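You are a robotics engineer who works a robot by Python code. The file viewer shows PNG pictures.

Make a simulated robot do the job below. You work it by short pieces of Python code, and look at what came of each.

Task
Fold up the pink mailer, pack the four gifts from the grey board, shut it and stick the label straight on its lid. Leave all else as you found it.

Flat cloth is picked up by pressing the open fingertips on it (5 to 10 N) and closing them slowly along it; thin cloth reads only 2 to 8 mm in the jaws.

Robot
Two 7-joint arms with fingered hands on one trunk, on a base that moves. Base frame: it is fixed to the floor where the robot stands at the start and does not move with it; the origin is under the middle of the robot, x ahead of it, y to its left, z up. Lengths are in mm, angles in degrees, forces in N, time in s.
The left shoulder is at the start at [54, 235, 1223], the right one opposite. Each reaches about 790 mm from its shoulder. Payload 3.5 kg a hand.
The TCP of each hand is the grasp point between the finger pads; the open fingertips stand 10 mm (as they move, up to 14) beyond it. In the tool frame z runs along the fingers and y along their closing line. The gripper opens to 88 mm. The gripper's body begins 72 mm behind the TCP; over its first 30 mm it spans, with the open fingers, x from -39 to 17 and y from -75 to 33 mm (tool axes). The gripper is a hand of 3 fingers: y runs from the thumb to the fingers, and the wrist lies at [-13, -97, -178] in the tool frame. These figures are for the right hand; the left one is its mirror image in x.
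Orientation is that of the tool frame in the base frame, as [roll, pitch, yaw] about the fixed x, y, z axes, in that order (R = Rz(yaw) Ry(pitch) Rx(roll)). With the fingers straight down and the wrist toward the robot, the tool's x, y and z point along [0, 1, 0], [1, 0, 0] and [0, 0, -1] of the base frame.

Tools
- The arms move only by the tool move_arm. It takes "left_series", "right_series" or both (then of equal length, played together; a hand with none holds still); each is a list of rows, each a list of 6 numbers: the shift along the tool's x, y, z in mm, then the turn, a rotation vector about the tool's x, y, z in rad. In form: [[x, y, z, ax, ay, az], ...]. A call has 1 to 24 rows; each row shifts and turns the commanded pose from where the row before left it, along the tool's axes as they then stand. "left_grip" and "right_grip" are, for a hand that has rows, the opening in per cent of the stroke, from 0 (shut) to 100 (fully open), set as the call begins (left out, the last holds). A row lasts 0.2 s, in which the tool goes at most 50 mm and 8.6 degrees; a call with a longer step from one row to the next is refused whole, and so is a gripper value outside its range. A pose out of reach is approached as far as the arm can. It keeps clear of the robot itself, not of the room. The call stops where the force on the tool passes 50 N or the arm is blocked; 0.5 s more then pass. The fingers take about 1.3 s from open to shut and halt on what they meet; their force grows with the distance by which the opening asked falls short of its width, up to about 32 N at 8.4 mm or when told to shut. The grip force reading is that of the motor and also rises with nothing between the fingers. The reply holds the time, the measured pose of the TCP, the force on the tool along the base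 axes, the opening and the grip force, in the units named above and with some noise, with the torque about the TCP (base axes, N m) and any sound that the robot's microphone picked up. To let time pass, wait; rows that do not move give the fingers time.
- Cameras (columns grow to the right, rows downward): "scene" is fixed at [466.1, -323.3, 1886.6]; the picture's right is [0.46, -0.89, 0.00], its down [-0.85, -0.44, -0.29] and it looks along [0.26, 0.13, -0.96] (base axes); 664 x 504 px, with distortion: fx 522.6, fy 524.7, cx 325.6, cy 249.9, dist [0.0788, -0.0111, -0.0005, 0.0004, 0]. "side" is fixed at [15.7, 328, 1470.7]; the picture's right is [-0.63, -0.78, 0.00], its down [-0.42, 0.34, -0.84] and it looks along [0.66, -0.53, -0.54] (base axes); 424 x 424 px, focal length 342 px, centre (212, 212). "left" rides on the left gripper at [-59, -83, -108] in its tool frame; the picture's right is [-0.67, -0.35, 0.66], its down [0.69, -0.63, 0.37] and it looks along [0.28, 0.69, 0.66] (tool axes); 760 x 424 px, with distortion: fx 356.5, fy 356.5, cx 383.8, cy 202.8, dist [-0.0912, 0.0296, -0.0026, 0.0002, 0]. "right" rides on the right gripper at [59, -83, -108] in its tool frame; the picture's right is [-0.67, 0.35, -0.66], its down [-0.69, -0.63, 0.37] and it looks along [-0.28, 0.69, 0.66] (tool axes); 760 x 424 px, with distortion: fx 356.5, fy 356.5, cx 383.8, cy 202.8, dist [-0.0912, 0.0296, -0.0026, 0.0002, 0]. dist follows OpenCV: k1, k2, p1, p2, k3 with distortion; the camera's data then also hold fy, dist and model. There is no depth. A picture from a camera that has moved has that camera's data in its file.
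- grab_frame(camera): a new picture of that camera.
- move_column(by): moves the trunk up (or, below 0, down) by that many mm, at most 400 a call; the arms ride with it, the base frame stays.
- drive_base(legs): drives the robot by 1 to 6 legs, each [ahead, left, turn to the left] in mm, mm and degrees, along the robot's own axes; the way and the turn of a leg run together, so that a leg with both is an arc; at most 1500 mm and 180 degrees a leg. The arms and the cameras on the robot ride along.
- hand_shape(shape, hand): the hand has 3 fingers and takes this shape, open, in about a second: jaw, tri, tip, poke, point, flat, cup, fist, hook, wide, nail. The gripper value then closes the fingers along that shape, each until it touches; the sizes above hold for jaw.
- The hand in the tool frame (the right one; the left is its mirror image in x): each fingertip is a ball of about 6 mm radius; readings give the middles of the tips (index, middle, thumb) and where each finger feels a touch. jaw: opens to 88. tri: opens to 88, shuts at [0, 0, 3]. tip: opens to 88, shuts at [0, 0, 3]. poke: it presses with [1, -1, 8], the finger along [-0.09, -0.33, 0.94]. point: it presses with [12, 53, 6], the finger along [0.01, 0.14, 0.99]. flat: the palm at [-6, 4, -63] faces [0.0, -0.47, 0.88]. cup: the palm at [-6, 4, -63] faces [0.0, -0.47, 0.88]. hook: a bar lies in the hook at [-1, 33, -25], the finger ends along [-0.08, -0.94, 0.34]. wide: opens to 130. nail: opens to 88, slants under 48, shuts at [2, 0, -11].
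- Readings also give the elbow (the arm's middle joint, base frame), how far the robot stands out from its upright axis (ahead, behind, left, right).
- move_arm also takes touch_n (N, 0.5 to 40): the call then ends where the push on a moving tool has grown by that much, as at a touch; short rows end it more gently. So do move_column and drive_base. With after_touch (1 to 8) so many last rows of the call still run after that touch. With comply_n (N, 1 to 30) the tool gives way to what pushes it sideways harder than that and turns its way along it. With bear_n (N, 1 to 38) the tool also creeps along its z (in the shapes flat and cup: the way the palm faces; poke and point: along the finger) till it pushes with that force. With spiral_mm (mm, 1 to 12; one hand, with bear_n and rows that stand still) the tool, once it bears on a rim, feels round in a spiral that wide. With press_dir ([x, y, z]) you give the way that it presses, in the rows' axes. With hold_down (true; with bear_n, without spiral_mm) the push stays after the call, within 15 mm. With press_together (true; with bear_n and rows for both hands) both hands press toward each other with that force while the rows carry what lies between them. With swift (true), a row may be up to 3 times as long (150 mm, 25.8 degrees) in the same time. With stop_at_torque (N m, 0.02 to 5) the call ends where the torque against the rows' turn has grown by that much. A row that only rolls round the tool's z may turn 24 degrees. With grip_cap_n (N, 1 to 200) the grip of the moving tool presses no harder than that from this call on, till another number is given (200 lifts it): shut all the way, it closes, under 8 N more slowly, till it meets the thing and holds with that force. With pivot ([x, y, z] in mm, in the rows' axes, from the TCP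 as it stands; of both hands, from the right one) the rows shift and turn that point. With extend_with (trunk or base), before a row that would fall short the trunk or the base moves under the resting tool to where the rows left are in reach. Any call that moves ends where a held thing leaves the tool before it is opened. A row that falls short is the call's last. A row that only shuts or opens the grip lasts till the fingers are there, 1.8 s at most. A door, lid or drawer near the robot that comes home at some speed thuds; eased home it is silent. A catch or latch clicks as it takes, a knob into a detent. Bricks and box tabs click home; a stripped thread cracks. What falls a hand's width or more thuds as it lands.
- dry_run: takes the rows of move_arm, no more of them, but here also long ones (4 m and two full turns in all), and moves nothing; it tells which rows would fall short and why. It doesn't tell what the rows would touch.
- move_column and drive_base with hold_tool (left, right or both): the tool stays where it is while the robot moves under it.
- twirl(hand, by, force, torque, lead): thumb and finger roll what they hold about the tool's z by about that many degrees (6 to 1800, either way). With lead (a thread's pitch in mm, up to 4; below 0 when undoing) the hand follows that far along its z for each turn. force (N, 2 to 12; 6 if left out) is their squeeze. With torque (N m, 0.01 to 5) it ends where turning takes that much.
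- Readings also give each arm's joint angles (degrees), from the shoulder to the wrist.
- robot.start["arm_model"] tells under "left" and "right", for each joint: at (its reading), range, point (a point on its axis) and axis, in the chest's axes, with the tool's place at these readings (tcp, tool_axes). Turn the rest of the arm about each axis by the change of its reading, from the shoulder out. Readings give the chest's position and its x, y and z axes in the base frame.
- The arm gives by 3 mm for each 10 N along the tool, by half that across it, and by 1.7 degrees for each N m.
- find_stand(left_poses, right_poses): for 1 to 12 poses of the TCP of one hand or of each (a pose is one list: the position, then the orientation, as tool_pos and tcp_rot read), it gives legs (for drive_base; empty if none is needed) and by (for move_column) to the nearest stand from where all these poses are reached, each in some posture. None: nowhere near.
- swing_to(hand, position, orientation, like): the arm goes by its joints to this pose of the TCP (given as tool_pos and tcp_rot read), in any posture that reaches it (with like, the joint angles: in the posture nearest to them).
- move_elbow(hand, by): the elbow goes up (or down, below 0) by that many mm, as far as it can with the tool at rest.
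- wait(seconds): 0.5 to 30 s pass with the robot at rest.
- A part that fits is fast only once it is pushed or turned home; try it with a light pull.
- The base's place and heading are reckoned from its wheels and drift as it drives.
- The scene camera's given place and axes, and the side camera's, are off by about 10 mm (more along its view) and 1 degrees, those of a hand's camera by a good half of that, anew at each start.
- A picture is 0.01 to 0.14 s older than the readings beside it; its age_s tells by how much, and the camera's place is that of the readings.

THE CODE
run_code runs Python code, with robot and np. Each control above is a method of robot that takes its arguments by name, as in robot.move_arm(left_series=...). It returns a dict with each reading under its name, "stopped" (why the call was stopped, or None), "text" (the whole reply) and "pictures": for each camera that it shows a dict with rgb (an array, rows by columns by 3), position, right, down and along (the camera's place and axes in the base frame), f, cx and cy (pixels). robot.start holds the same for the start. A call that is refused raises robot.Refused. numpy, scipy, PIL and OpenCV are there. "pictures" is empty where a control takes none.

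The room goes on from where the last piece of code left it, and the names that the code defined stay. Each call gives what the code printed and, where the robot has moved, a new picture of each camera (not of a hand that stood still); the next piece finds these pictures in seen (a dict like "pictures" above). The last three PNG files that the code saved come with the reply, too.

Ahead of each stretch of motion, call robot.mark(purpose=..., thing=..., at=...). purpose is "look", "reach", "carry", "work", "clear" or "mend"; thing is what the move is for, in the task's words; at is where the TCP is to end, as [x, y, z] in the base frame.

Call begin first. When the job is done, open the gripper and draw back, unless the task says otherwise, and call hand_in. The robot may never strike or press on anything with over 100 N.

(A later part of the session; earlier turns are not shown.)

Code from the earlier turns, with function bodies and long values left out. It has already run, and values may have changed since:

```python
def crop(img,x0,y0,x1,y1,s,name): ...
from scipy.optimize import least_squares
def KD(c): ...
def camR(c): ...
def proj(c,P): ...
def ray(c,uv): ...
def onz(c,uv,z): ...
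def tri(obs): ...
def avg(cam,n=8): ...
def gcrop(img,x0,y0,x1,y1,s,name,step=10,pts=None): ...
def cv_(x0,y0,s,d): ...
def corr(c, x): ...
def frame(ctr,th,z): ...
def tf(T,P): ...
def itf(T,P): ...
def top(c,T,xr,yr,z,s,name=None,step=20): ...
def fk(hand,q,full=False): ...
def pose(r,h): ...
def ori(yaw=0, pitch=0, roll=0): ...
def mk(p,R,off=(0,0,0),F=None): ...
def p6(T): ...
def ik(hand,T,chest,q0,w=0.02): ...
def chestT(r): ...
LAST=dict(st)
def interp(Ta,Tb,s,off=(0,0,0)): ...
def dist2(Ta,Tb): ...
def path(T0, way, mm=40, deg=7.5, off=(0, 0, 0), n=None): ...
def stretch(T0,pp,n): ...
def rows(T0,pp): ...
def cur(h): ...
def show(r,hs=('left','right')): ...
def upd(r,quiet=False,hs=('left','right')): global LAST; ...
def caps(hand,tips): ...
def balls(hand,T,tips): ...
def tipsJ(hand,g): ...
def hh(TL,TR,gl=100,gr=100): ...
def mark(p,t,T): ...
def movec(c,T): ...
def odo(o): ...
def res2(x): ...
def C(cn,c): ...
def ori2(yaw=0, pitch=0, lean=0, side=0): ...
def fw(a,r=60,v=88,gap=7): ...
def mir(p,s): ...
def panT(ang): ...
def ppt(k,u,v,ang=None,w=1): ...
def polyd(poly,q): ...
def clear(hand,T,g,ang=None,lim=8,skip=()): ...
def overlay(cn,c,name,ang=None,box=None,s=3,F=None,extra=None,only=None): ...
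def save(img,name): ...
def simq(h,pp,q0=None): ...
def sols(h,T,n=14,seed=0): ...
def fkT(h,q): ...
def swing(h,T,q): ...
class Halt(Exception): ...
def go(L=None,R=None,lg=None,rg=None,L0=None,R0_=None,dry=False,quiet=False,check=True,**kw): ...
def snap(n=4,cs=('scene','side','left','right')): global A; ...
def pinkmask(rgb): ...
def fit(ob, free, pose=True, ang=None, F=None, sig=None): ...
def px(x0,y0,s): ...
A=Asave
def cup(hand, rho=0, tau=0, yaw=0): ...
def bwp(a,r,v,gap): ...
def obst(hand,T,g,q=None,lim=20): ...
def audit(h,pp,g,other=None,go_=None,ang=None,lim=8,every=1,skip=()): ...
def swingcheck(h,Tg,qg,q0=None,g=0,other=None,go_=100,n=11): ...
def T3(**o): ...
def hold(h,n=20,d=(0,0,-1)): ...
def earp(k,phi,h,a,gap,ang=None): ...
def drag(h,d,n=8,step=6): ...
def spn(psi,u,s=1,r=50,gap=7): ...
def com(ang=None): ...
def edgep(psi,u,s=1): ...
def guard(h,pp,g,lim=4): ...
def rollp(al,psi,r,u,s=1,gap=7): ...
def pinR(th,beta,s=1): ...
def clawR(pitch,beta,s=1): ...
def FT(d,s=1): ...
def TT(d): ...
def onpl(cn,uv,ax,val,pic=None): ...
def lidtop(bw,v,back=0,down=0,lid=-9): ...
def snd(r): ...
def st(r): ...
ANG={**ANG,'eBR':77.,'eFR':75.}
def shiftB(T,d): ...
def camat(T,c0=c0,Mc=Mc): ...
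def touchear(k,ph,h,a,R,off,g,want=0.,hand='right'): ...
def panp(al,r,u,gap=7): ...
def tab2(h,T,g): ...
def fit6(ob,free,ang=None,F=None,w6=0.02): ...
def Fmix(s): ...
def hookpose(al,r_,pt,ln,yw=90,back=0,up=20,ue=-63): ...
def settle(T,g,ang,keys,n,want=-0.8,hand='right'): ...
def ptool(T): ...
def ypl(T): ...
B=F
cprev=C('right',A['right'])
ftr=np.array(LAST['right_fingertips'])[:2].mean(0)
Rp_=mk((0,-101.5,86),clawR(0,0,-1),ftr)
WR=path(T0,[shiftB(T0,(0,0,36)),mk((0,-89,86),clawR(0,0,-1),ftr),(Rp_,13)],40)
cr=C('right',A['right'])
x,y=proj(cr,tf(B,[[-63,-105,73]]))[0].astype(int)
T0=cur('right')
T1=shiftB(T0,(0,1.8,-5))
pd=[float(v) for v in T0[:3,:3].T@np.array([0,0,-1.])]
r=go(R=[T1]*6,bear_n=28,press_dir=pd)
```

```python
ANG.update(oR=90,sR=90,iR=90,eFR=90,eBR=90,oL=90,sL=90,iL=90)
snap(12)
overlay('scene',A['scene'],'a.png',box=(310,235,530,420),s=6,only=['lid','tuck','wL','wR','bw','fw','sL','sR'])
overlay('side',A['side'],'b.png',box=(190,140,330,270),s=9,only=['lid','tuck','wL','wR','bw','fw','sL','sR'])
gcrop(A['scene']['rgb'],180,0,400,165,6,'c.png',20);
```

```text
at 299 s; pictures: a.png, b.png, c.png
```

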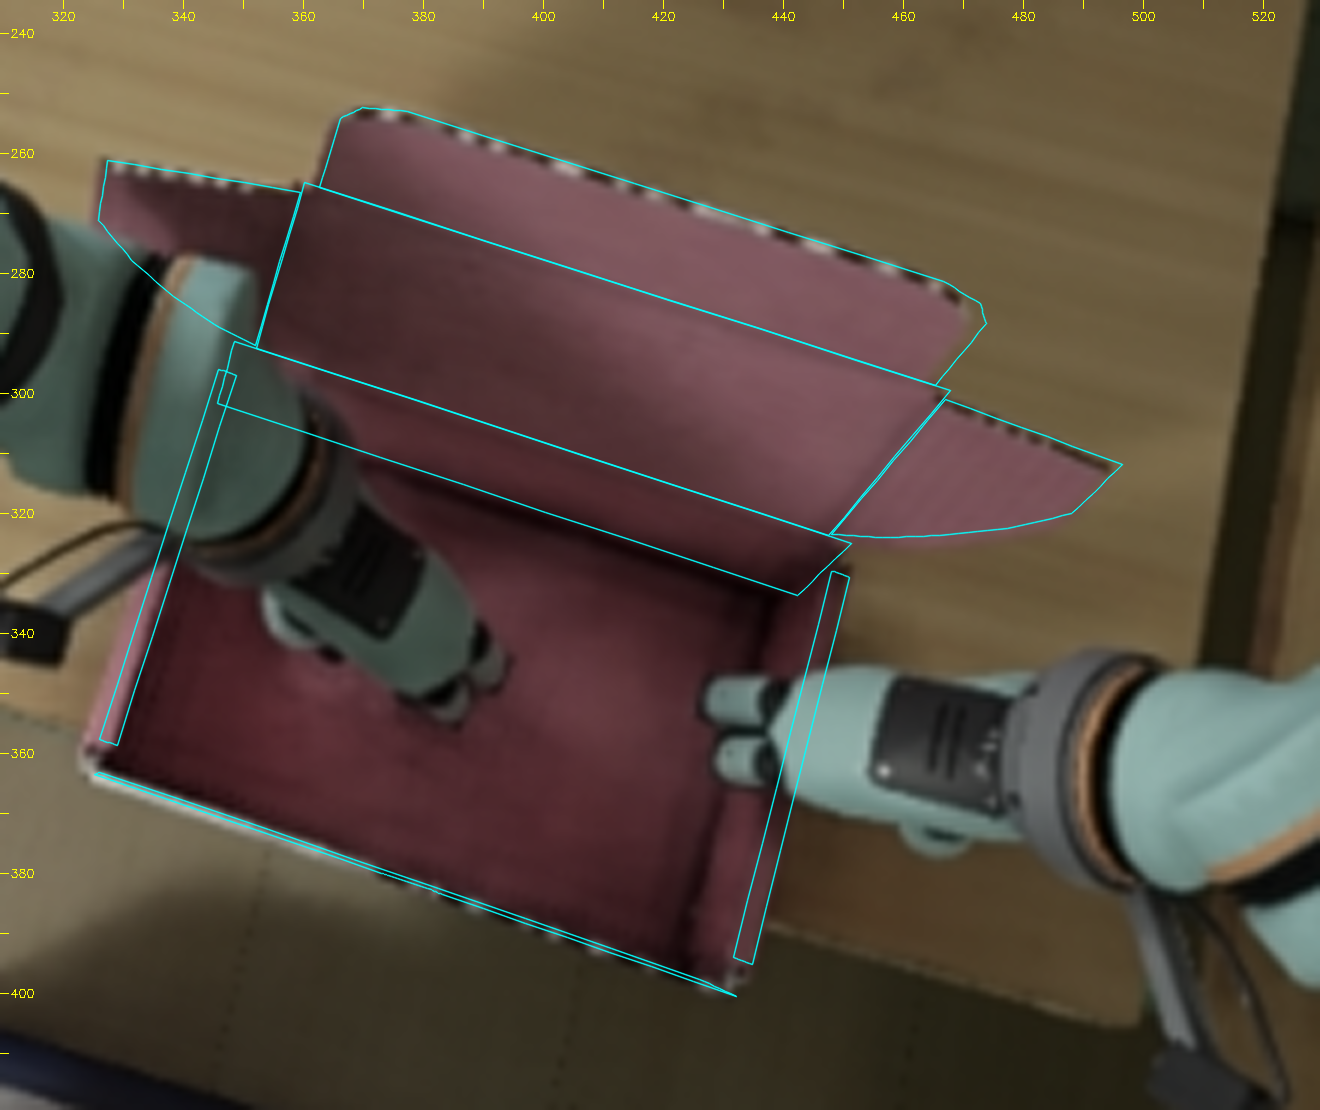

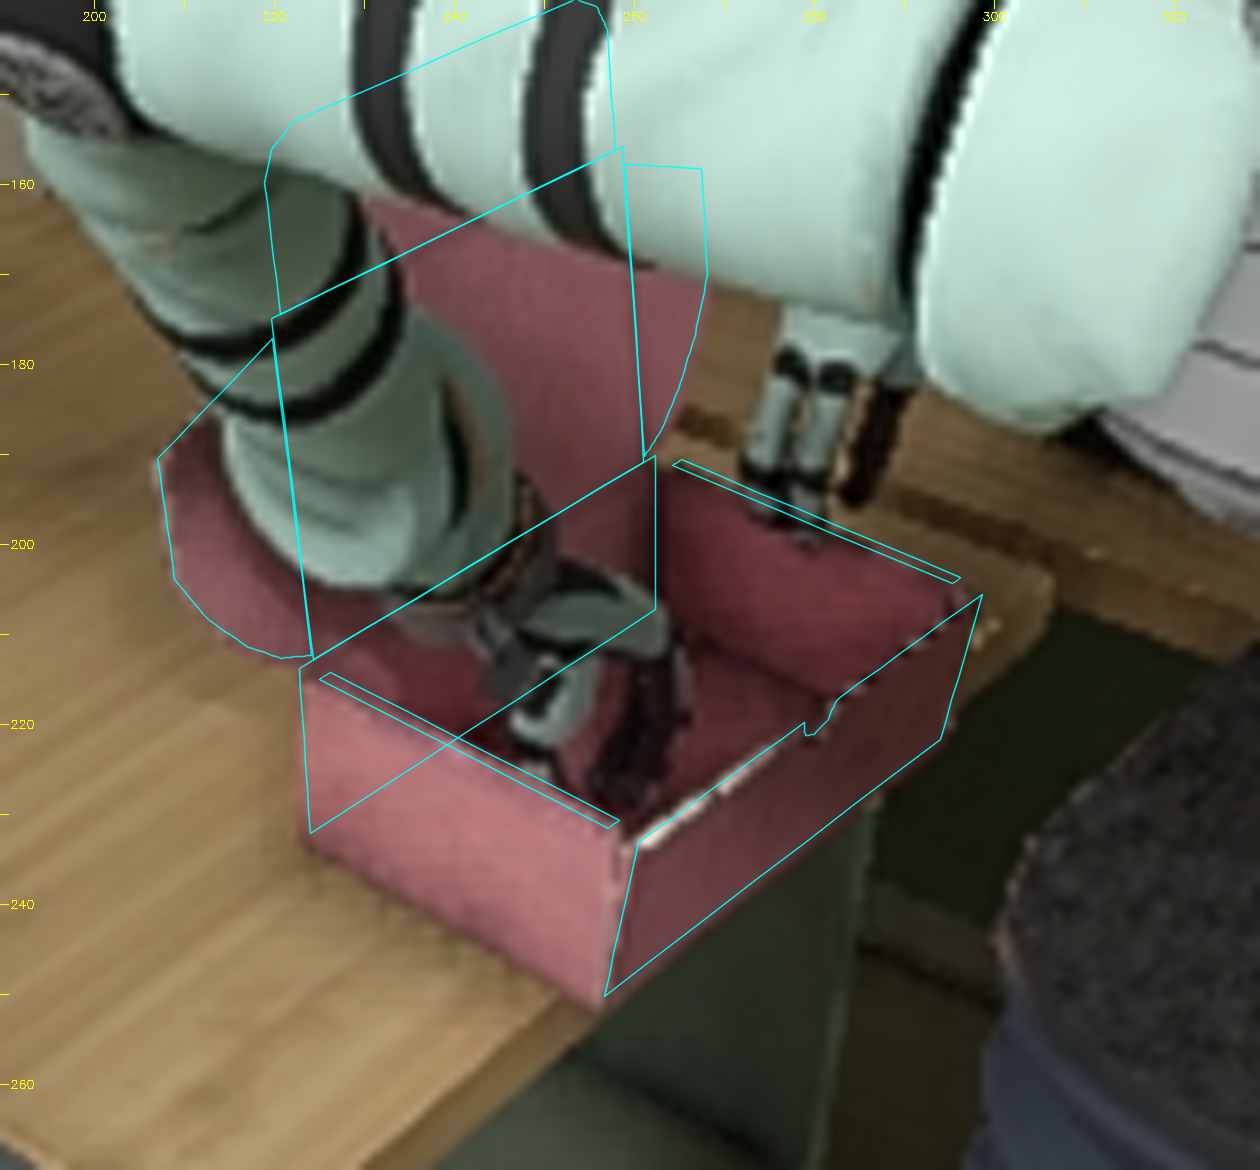

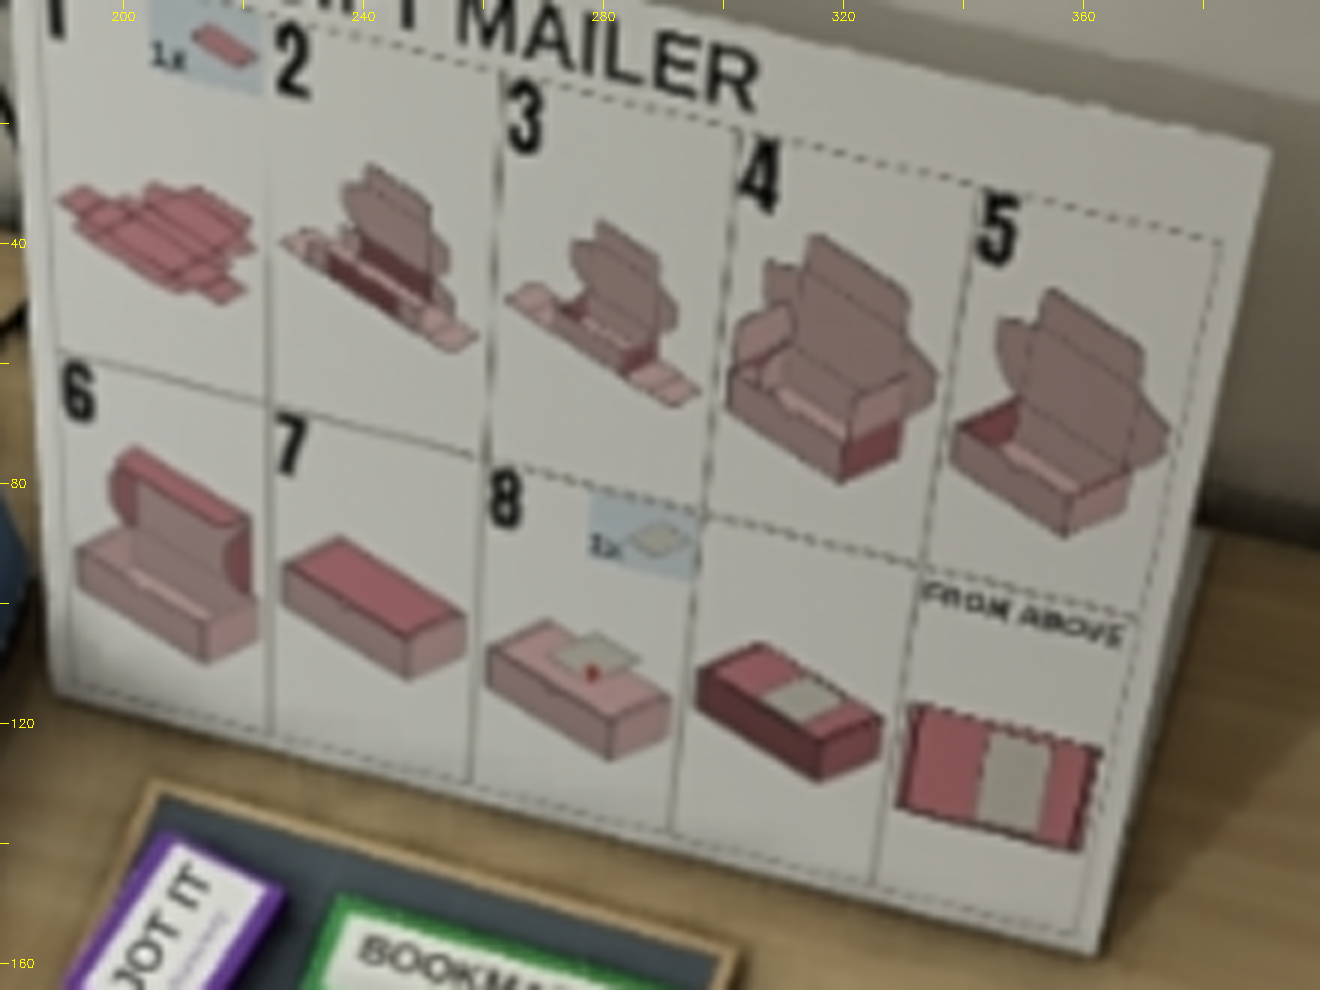

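```python
B=B@frame((-0.5,2),0,0)
TL=cur('left')
for tk in (60,80,95,110):
    for bw in (83.7,89): print(tk,bw,[c for c in clear('left',TL,28,{**ANG,'tuck':tk,'bw':bw},lim=30) if c[0] in('tuck','lid','wL')])
def lidp(a,v,n,ang=None): return ppt('lid',135.5+a,v,ang,1+n)
def tuckp(r,v,gap,tk,ang=None): return ppt('tuck',264+r,v,{**(ANG if ang is None else ang),'tuck':tk},1-gap)
def frameYZ(y,zh):
    y=np.array(y,float); y/=np.linalg.norm(y); z=np.array(zh,float); z-=y*(z@y); z/=np.linalg.norm(z); return np.c_[np.cross(y,z),y,z]
def twopt(pt,pf,zh,d,s=-1,anchor=0.5):
    # thumb at pt, fingers at pf
    R=frameYZ(np.array(pf)-np.array(pt),zh); off=np.array(TT(d))*(1-anchor)+np.array(FT(d,s))*anchor
    return mk(np.array(pt)*(1-anchor)+np.array(pf)*anchor,R,off)
gT=50; dT=13+.866*gT
for mode in (0,1):
    Ws=[]
    for tk in (0,25,50,75,105):
        pl=lidp(116,-76,7); 
        r_=least_squares(lambda x:np.linalg.norm(tuckp(x[0],-76,7,tk)-pl)-dT,[45]).x[0]; r_=min(r_,48)
        pk=tuckp(r_,-76,7,tk); a_=least_squares(lambda x:np.linalg.norm(pk-lidp(x[0],-76,7))-dT,[110]).x[0]; pl=lidp(a_,-76,7)
        T=twopt(pl,pk,(0.15,1,-0.15),dT) if mode==0 else twopt(pk,pl,(0.15,1,-0.15),dT); Ws.append(T)
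        S=sols('right',T,8)
        print(mode,tk,round(r_),round(a_),clear('right',T,gT,{**ANG,'tuck':tk},lim=4),S[:1],S[-1:])
```

```text
60 83.7 [('lid', 'wrist', 19.4), ('tuck', 'wrist', 14.7), ('wL', 'wrist', 20.2)]
60 89 [('lid', 'wrist', 6.7), ('tuck', 'wrist', 3.9), ('wL', 'wrist', 5.8)]
80 83.7 [('lid', 'wrist', 19.4), ('tuck', 'wrist', 2.3), ('wL', 'wrist', 20.2)]
80 89 [('lid', 'wrist', 6.7), ('tuck', 'wrist', -5.7), ('wL', 'wrist', 5.8)]
95 83.7 [('lid', 'wrist', 19.4), ('tuck', 'wrist', -5.2), ('wL', 'wrist', 20.2)]
95 89 [('lid', 'wrist', 6.7), ('tuck', 'wrist', -12.9), ('wL', 'wrist', 5.8)]
110 83.7 [('lid', 'wrist', 19.4), ('tuck', 'wrist', -12.4), ('wL', 'wrist', 20.2)]
110 89 [('lid', 'wrist', 6.7), ('tuck', 'wrist', -19.4), ('wL', 'wrist', 5.8)]
0 0 42 116 [('lid', 'thD', -0.5), ('tuck', 'idxD', -7.1), ('wR', 'thD', 3.9)] [([-243, -195, 120], [18, -3, 20, 87, -95, 88, 93], 20)] [([-134, -413, 300], [49, 58, -80, 89, 33, 75, 20], 55)]
0 25 45 116 [('lid', 'thD', -0.4), ('tuck', 'idxD', -7.1), ('wR', 'thD', 2.9)] [([-219, -212, 128], [22, 1, 18, 77, -89, 103, 65], 24)] [([-125, -394, 283], [49, 53, -78, 79, 15, 92, 8], 65)]
0 50 48 114 [('lid', 'thD', -0.6), ('tuck', 'idxD', -5.9), ('wR', 'thP', -0.2)] [([-184, -237, 146], [28, 8, 11, 66, -90, 122, 34], 31)] [([-81, -358, 314], [63, 48, -99, 67, 4, 120, -22], 44)]
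0 75 48 106 [('lid', 'thD', -0.7), ('tuck', 'idxD', -5.5), ('wR', 'thP', -3.2)] [([-159, -260, 165], [32, 15, 2, 58, -94, 136, 7], 28)] [([-74, -342, 308], [63, 44, -98, 59, -12, 130, -37], 34)]
0 105 48 84 [('lid', 'thD', -1.2), ('tuck', 'idxD', -3.7), ('wR', 'thP', -4.1)] [([-150, -270, 174], [34, 18, -5, 52, -97, 143, -8], 21)] [([-73, -328, 295], [62, 41, -98, 53, -20, 136, -45], 27)]
1 0 42 116 [('lid', 'idxD', -6.3), ('tuck', 'thD', -3.5), ('wR', 'idxD', -1.6)] [([-146, -386, 246], [37, 45, -21, 96, -109, 98, -59], 48)] [([-70, -340, 533], [112, 57, -142, 96, 10, 53, -112], 5)]
1 25 45 116 [('lid', 'idxD', -6.5), ('tuck', 'thD', -2.7), ('wR', 'idxP', -5.7)] [([-174, -205, 150], [31, 2, 20, 106, 163, 162, -126], 1)] [([-127, -438, 431], [75, 74, -88, 107, 153, -36, 121], 11)]
1 50 48 114 [('lid', 'idxD', -7.0), ('tuck', 'thD', -1.5), ('wR', 'idxP', -9.4)] [([-201, -166, 139], [27, -7, 26, 112, 163, 153, -143], 1)] [([-86, -362, 537], [113, 62, -146, 113, 60, 32, 171], 1)]
1 75 48 106 [('lid', 'idxD', -6.9), ('tuck', 'thD', -0.8), ('wR', 'idxP', -9.3)] [([-219, -130, 139], [25, -15, 32, 115, 163, 146, -160], 1)] [([-127, -435, 453], [84, 75, -111, 116, -121, -12, -12], 27)]
1 105 48 84 [('lid', 'idxD', -6.8), ('tuck', 'thD', -1.0), ('wR', 'idxP', -8.8)] [([-232, -111, 141], [24, -20, 36, 114, 163, 143, -169], 1)] [([-138, -446, 414], [70, 75, -99, 115, -120, -8, -26], 28)]
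at 299 s; pictures: none, as the robot has not moved
```

```python
def lidax(ang=None):
    o=lidp(0,0,0,ang); return (lidp(1,0,0,ang)-o),(lidp(0,0,1,ang)-o)
def wingp(s,a,h,gap,phi,ang=None):
    k='wL' if s>0 else 'wR'; return ppt(k,135.5+a,s*(97.5+h),{**(ANG if ang is None else ang),k:phi},1-gap)
gW=56; dW=13+.866*gW; ea,en=lidax()
def wingclaw(phi,nf,s=-1,gap=7,da=20,a=80,h=42,tilt=0):
    pt=wingp(s,a,h,gap,phi)
    f=lambda v:lidp(a+da,v,nf)
    v=least_squares(lambda x:np.linalg.norm(f(x[0])-pt)-dW,[s*60.]).x[0]
    return twopt(pt,f(v),-ea-tilt*en,dW,s,0)
PHI=[(-8,20,13),(-4,15,7),(6,13,7),(20,13,7),(35,13,7),(50,13,7),(65,14,7),(79,17,7),(91,21,7),(101,25,7)]
WW=[wingclaw(ph,nf,gap=gp) for ph,nf,gp in PHI]
T0=cur('right'); T0c=shiftB(T0,(0,0,-8.5))
Tab=WW[0].copy(); Tab[:3,3]-=Tab[:3,2]*42
AP=path(T0c,[(shiftB(T0,(0,0,4)),14),mk((8,-120,125),ori2(95,6,-2)),mk((55,-132,200),ori2(108,15,-6)),Tab,(WW[0],22)],45,8.3)
print(ypl(WW[0]),ypl(WW[-1]),len(AP))
for i,(T,q) in enumerate(zip(AP+WW[1:],simq('right',AP+WW[1:]))):
    ph=-8 if i<len(AP) else PHI[i-len(AP)+1][0]
    print(ph,np.round(itf(B,T[:3,3])),clear('right',T,gW,{**ANG,'wR':ph},lim=6),hh(TL,T,28,gW)[0],q[0],q[1])
go(R=AP+WW[1:],R0_=T0c,dry=True);
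```

```text
[131.7  19.  -10.3] [ 72.4  19.  -10.3] 11
-8 [  -1. -113.   80.] [] 60 [104, 57, -138, 113, 16, 12, 50] 0.0
-8 [   3. -117.  103.] [] 74 [107, 58, -140, 112, 13, 22, 49] 0.0
-8 [   8. -120.  125.] [] 86 [110, 59, -142, 110, 9, 31, 47] 0.0
-8 [  24. -124.  150.] [] 105 [112, 59, -142, 104, 4, 44, 45] 0.0
-8 [  39. -128.  175.] [] 128 [112, 58, -141, 97, -1, 58, 43] 0.0
-8 [  55. -132.  200.] [] 151 [112, 57, -140, 89, -6, 72, 39] 0.0
-8 [  72. -130.  199.] [] 152 [107, 51, -137, 77, -13, 88, 32] 0.0
-8 [  89. -128.  198.] [] 155 [102, 44, -135, 62, -22, 106, 23] 0.0
-8 [ 106. -126.  198.] [('lid', 'midD', 3.7), ('tuck', 'midP', -4.8)] 159 [95, 35, -133, 42, -35, 130, 8] 0.0
-8 [  98. -121.  179.] [('lid', 'midD', 1.4), ('tuck', 'midP', -5.3), ('wR', 'midD', 2.9)] 147 [94, 35, -133, 45, -32, 125, 10] 0.0
-8 [  90. -116.  160.] [('lid', 'midP', 4.5), ('tuck', 'midP', -6.2), ('wR', 'thD', 4.5)] 130 [93, 35, -133, 47, -30, 120, 11] 0.0
-4 [  88. -113.  160.] [('lid', 'midP', -1.5), ('tuck', 'midP', -8.5), ('wR', 'thD', -1.5)] 128 [98, 43, -135, 64, -11, 95, 29] 0.0
6 [  85. -113.  161.] [('lid', 'midD', -4.2), ('tuck', 'midP', -9.1), ('wR', 'thD', -1.5)] 127 [101, 48, -137, 74, -2, 80, 36] 0.0
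20 [  80. -111.  162.] [('lid', 'midD', -4.9), ('tuck', 'midP', -9.2), ('wR', 'thD', -1.5)] 125 [105, 53, -139, 85, 8, 66, 42] 0.0
35 [  75. -108.  163.] [('lid', 'midD', -5.2), ('tuck', 'midP', -7.7), ('wR', 'thD', -1.5)] 122 [108, 57, -140, 94, 18, 50, 47] 0.0
50 [  70. -102.  164.] [('lid', 'midD', -5.3), ('tuck', 'midP', -7.7), ('wR', 'thD', -1.5)] 119 [109, 61, -139, 103, 28, 36, 49] 0.0
65 [ 66. -95. 164.] [('lid', 'midD', -4.1), ('tuck', 'midP', -6.6), ('wR', 'thD', -1.5)] 113 [108, 64, -135, 108, 36, 24, 50] 0.0
79 [ 62. -86. 165.] [('lid', 'midP', -1.6), ('tuck', 'midP', -3.5), ('wR', 'thD', -1.5)] 104 [107, 64, -132, 111, 39, 19, 50] 0.0
91 [ 59. -77. 166.] [('lid', 'midP', 1.7), ('tuck', 'midP', 0.4), ('wR', 'thD', -1.5)] 95 [107, 63, -132, 111, 39, 20, 50] 0.0
101 [ 57. -69. 166.] [('lid', 'midP', 5.3), ('tuck', 'midP', 4.3), ('wR', 'thD', -1.5)] 86 [108, 61, -133, 109, 36, 24, 50] 0.0
every row is in reach
right fingertips at the last pose, as now bent (base frame): [[708.0, -431.0, 965.0], [721.0, -437.0, 963.0], [706.0, -465.0, 956.0]]
at 299 s; pictures: scene, side
```

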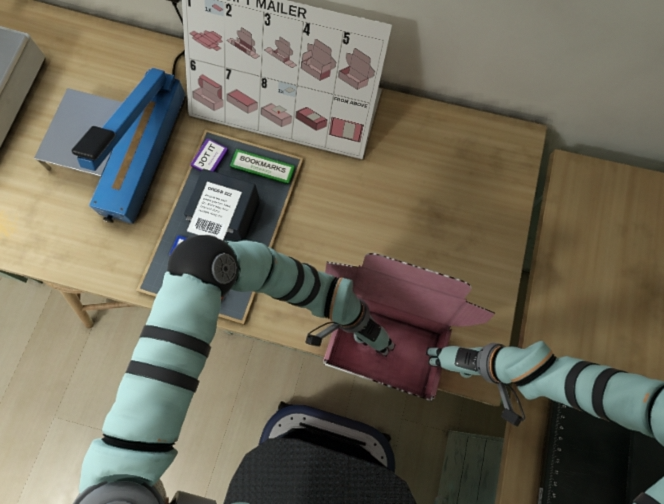

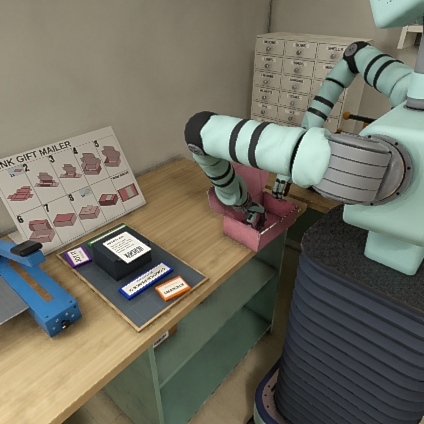

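```python
def place(pfun,R,off,g,ang,key,hand,want=0.):
    gap=8.
    for i in range(5):
        T=mk(pfun(gap),R,off); c=[x[2] for x in clear(hand,T,g,ang,lim=999) if x[0]==key][0]; gap+=want-c
    return mk(pfun(gap),R,off)
gP=24; dP=13+.866*gP; FP=FT(dP,-1); Rw=ori2(96,50,-8)
PW=[(-8,83.7,-4,48,9),(-5,84.5,-3.5,48,0),(-2,88,-1,48,0),(6,90,2,48,0),(20,90,3,48,0),(35,90,2,47,0),(50,90,1,45,0),(64,89,0,43,0),(78,88,-1,41,0),(90,87,-2,40,0)]
WW=[];ANs=[]
for ph,bw,ld_,h,want in PW:
    an={**ANG,'wR':ph,'bw':bw,'lid':ld_}; ANs.append(an)
    WW.append(place(lambda gp:wingp(-1,60,h,gp,ph,an),Rw,FP,gP,an,'wR','right',want))
T0=cur('right'); T0c=shiftB(T0,(0,0,-8.5))
AP=path(T0c,[(shiftB(T0,(0,0,4)),14),mk((12,-118,100),ori2(92,14,-2),FP),mk((55,-178,122),ori2(94,34,-6),FP),mk((105,-185,128),Rw,FP),(WW[0],25)],45,8.3)
TL=cur('left'); TLc=shiftB(TL,(0,0,-9.5))
La=mk((8,-25,14),ori2(-78,0,0))
WL=path(TLc,[(shiftB(TL,(0,0,7)),9),mk((8,10,28),ori2(-88,0,0)),mk((8,-25,26),ori2(-78,0,0)),(La,7)],14,8)
print(len(AP),len(WL),ypl(TL))
WLs=stretch(TLc,WL,len(AP))
for i,(T,q) in enumerate(zip(AP+WW[1:],simq('right',AP+WW[1:]))):
    an=ANG if i<len(AP) else ANs[i-len(AP)+1]
    print(round(an['wR']),np.round(itf(B,tf(T,FP))),clear('right',T,gP,an,lim=6),hh(WLs[min(i,len(WLs)-1)],T,100,gP)[0],q[0],q[1])
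audit('left',WL,100,lim=8)
print([c for c in clear('left',La,100,{**ANG,'bw':90,'lid':4},lim=30)])
```

```text
10 9 [ 2.607e+02  6.000e-01 -1.000e-01]
-8 [  1. -97.  78.] [('oR', 'idxD', 4.8), ('sR', 'idxD', 0.3), ('iR', 'idxD', 0.3)] 66 [104, 57, -138, 113, 16, 12, 50] 0.0
-8 [   6. -107.   89.] [] 78 [101, 61, -136, 110, 12, 24, 44] 0.0
-8 [  12. -118.  100.] [] 85 [97, 65, -134, 106, 9, 36, 39] 0.0
-8 [  26. -138.  107.] [] 98 [93, 66, -132, 98, 6, 50, 33] 0.0
-8 [  41. -158.  115.] [] 111 [88, 66, -129, 89, 3, 65, 28] 0.0
-8 [  55. -178.  122.] [] 126 [83, 65, -126, 78, 0, 80, 23] 0.0
-8 [  80. -181.  125.] [] 128 [76, 59, -122, 64, -2, 97, 18] 0.0
-8 [ 105. -185.  128.] [] 136 [69, 50, -118, 44, -7, 117, 14] 0.0
-8 [ 113. -163.  125.] [] 126 [70, 47, -118, 44, -5, 114, 16] 0.0
-8 [ 120. -141.  122.] [] 118 [70, 45, -117, 42, -3, 111, 18] 0.0
-5 [ 106. -144.  125.] [('wR', 'idxP', 0.0)] 113 [71, 49, -118, 51, -1, 107, 17] 0.0
-2 [  89. -145.  129.] [('wR', 'idxP', -0.0)] 108 [73, 53, -118, 59, 0, 103, 17] 0.0
6 [  74. -147.  130.] [('wR', 'idxD', -0.0)] 104 [73, 56, -119, 65, 1, 100, 16] 0.0
20 [  60. -147.  130.] [('wR', 'idxD', 0.0)] 100 [73, 58, -119, 69, 2, 97, 15] 0.0
35 [  48. -143.  129.] [('wR', 'idxD', 0.0)] 94 [74, 59, -120, 73, 3, 94, 15] 0.0
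50 [  38. -135.  130.] [('wR', 'idxD', 0.0)] 86 [74, 60, -120, 77, 4, 91, 14] 0.0
64 [  34. -125.  131.] [('wR', 'idxD', 0.0)] 77 [75, 60, -120, 79, 6, 89, 15] 0.0
78 [  34. -114.  132.] [('wR', 'idxD', -0.0)] 69 [75, 60, -120, 80, 7, 86, 15] 0.0
90 [  35. -106.  133.] [('wR', 'midD', -0.0)] 64 [76, 59, -120, 81, 8, 85, 16] 0.0
0 [0, 28, 11] [('floor', 'thD', -0.9), ('table', 'thD', 1.1)] []  [94, 24, -126, 89, -6, 15, 76] 0.0 [-36, 289, 414]
1 [0, 28, 19] [('floor', 'thD', 7.4)] []  [96, 25, -126, 90, -6, 15, 77] 0.0 [-35, 290, 422]
2 [4, 19, 24] [] []  [97, 24, -126, 92, -2, 10, 82] 0.0 [-35, 283, 427]
3 [8, 10, 28] [] []  [98, 23, -126, 93, 2, 4, 86] 0.0 [-35, 276, 433]
4 [8, -2, 27] [] []  [99, 21, -126, 93, 5, 0, 89] 0.0 [-34, 266, 432]
5 [8, -13, 27] [] []  [99, 19, -126, 93, 8, -3, 92] 0.0 [-35, 256, 431]
6 [8, -25, 26] [] []  [100, 17, -126, 92, 11, -7, 95] 0.0 [-35, 245, 430]
7 [8, -25, 20] [] []  [99, 17, -126, 92, 11, -7, 95] 0.0 [-35, 245, 424]
8 [8, -25, 14] [('floor', 'idxD', 2.5), ('table', 'idxD', 4.5)] []  [98, 17, -126, 91, 11, -7, 94] 0.0 [-35, 245, 418]
[('floor', 'idxD', 2.5), ('bw', 'midP', 27.8), ('lid', 'wrist', 9.8), ('tuck', 'wrist', 14.3), ('wL', 'wrist', 19.9), ('eFR', 'idxP', 27.4), ('eBR', 'idxP', 21.7), ('oR', 'idxP', 23.7), ('sR', 'idxP', 27.2), ('iR', 'idxP', 17.7), ('table', 'idxD', 4.5)]
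at 299 s; pictures: none, as the robot has not moved
```

```python
Rw=ori2(92,50,-5); WW=[]
for (ph,bw,ld_,h,want),an in zip(PW,ANs): WW.append(place(lambda gp:wingp(-1,60,h,gp,ph,an),Rw,FP,gP,an,'wR','right',want))
AP=path(T0c,[(shiftB(T0,(0,0,7)),17),mk((12,-116,102),ori2(91,14,-1),FP),mk((55,-178,122),ori2(92,34,-4),FP),mk((105,-184,128),Rw,FP),(WW[0],25)],45,8.3)
La=mk((3,-25,14),ori2(-80,0,0))
WL=[shiftB(TL,(0,0,7)),mk((3,20,27),ori2(-94,0,0)),mk((3,8,29),ori2(-89,0,0)),mk((3,-4,29),ori2(-85,0,0)),mk((3,-15,28),ori2(-82,0,0)),mk((3,-23,25),ori2(-80,0,0)),mk((3,-25,21),ori2(-80,0,0)),mk((3,-25,17),ori2(-80,0,0)),La]
WL+=[La]*(len(AP)-len(WL))
for T in AP: print(np.round(itf(B,tf(T,FP))),clear('right',T,gP,lim=6))
mark('reach','right wing of the lid',AP[-1])
r=go(L=WL,R=AP,L0=TLc,R0_=T0c,lg=100); snd(r)
mark('work','floor of the mailer (held down)',La)
r=hold('left',30)
snap(4)
overlay('scene',A['scene'],'a.png',box=(310,235,530,420),s=6,only=['lid','tuck','wL','wR','bw','fw','sL','sR'])
overlay('right',A['right'],'b.png',s=2,only=['lid','tuck','wL','wR','bw','fw','sL','sR','oR'])
```

```text
[  1. -97.  81.] [('sR', 'idxD', 2.9), ('iR', 'idxD', 2.9)]
[   6. -106.   91.] []
[  12. -116.  102.] []
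[  26. -136.  109.] []
[  41. -157.  115.] []
[  55. -178.  122.] []
[  80. -181.  125.] []
[ 105. -184.  128.] []
[ 114. -162.  125.] []
[ 124. -140.  122.] []
t 301.9 stopped None
left tcpB [  3.4 -23.   13.3] F [0.3 1.7 8.3] w 80.3 ff 0.1 tipsB [[6.4, -72.2, 10.5], [22.4, -70.8, 9.4], [-5.1, 27.2, 11.7]] q [99.0, 18.0, -126.0, 94.0, 10.0, -8.0, 94.0] elb [578.0, -147.0, 1221.0]
right tcpB [ 122.7 -158.1  108.4] F [-0.5  0.4  0.2] w 24.0 ff 0.0 tipsB [[118.5, -144.8, 120.0], [132.5, -144.5, 118.1], [122.3, -168.0, 92.9]] q [70.0, 51.0, -112.0, 54.0, 0.0, 98.0, 20.0] elb [624.0, -759.0, 1142.0]
  > left_touch: [-, [7.6, 51.7, 9.2], -]
  > left joints allow a turn about the tool's z of: [100.0, -100.0]
  > right joints allow a turn about the tool's z of: [220.0, -40.0]
SOUND: []
t 303.0 stopped None
left tcpB [  4.3 -22.7  10.7] F [-0.2  5.3 23.8] w 79.9 ff 0.1 tipsB [[7.2, -72.0, 9.2], [22.1, -70.5, 8.1], [-3.9, 27.5, 7.7]] q [96.0, 19.0, -124.0, 93.0, 9.0, -8.0, 93.0] elb [577.0, -136.0, 1211.0]
  > left_mean force: [-0.48, 4.72, 20.76]
  > left_still pressing with: 30
  > left_touch: [-, [6.8, 51.5, 8.9], [-0.7, -50.8, 7.4]]
  > right_mean force: [-0.1, -0.46, -0.33]
  > left joints allow a turn about the tool's z of: [100.0, -100.0]
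at 305 s; pictures: scene, right, left, side, a.png, b.png
```

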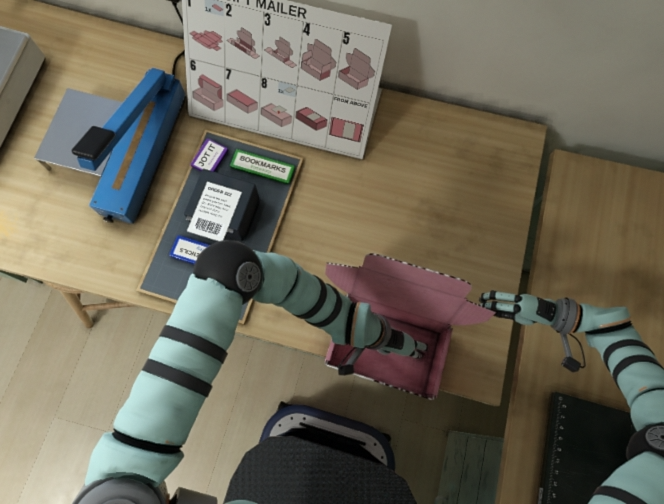

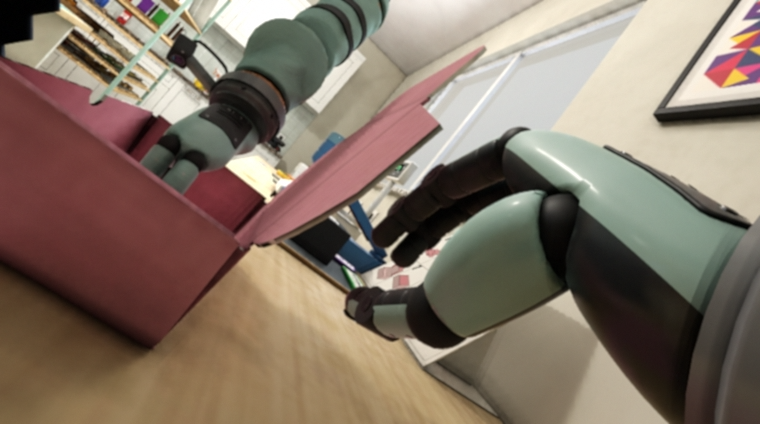

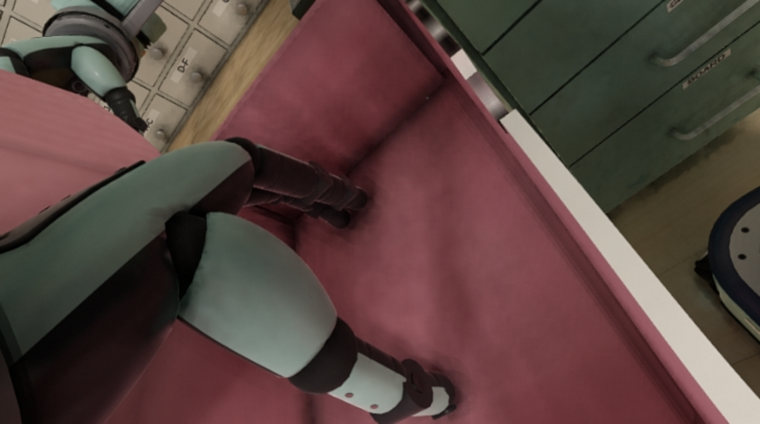

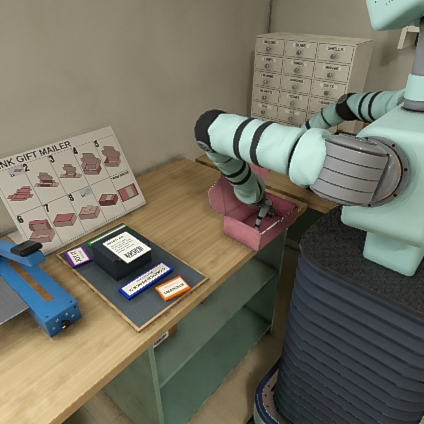

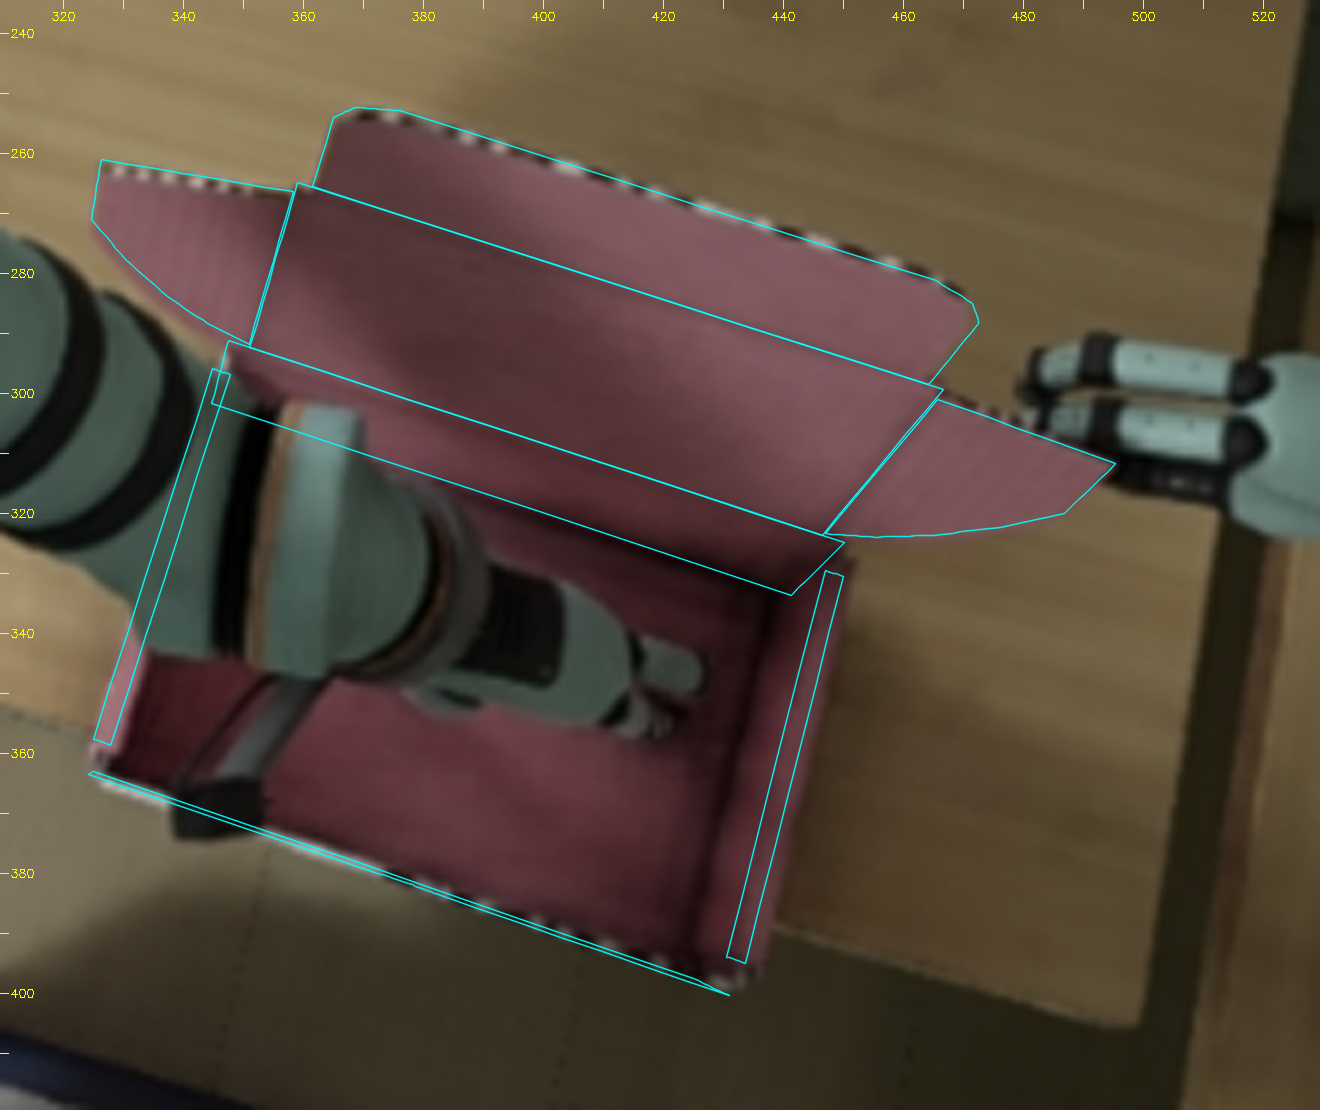

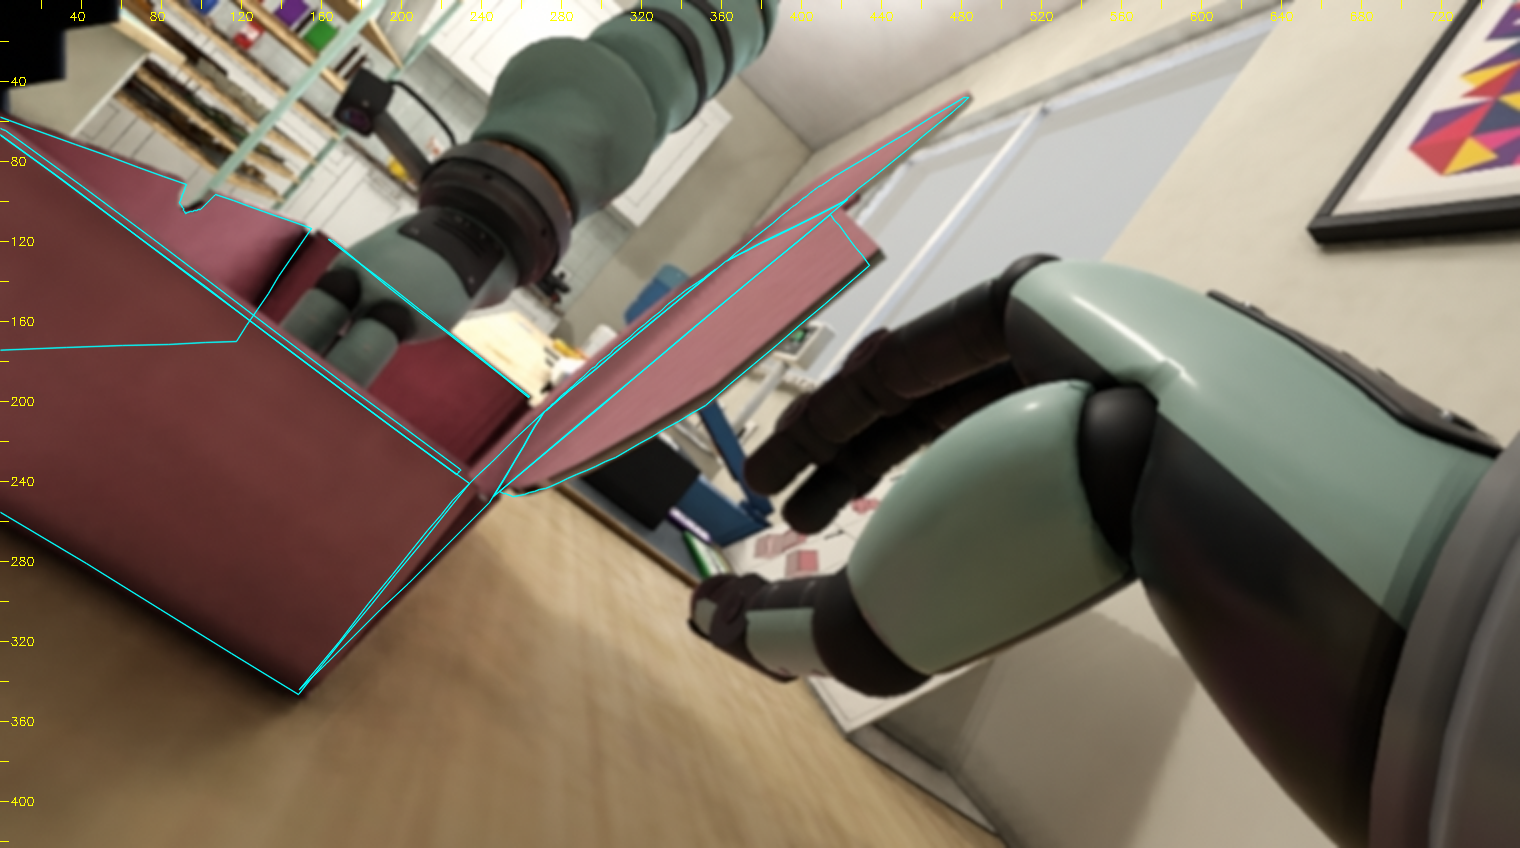

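```python
mark('work','right wing of the lid',WW[-1])
r=go(R=WW[1:]); snd(r)
snap(4)
an=ANs[-1]
overlay('scene',A['scene'],'a.png',ang=an,box=(310,235,530,420),s=6,only=['lid','tuck','wL','wR','bw','fw','sL','sR'])
overlay('right',A['right'],'b.png',ang=an,s=2,only=['lid','tuck','wL','wR','bw','fw','sL','sR','oR'])
```

```text
t 307.3 stopped None
right tcpB [  32.2 -118.5  121.7] F [ 0.3 -3.   1. ] w 22.3 ff 0.0 tipsB [[28.2, -104.4, 133.5], [41.6, -107.3, 131.1], [32.1, -128.3, 106.1]] q [72.0, 64.0, -114.0, 88.0, 10.0, 76.0, 16.0] elb [604.0, -810.0, 1186.0]
  > left_still pressing with: 30
  > left_touch: [-, [6.8, 52.1, 9.4], [-3.6, -51.5, 6.8]]
  > right_touch: [-, [-9.2, 30.7, 0.3], -]
  > right joints allow a turn about the tool's z of: [120.0, -360.0]
SOUND: []
at 310 s; pictures: scene, right, side, a.png, b.png
```

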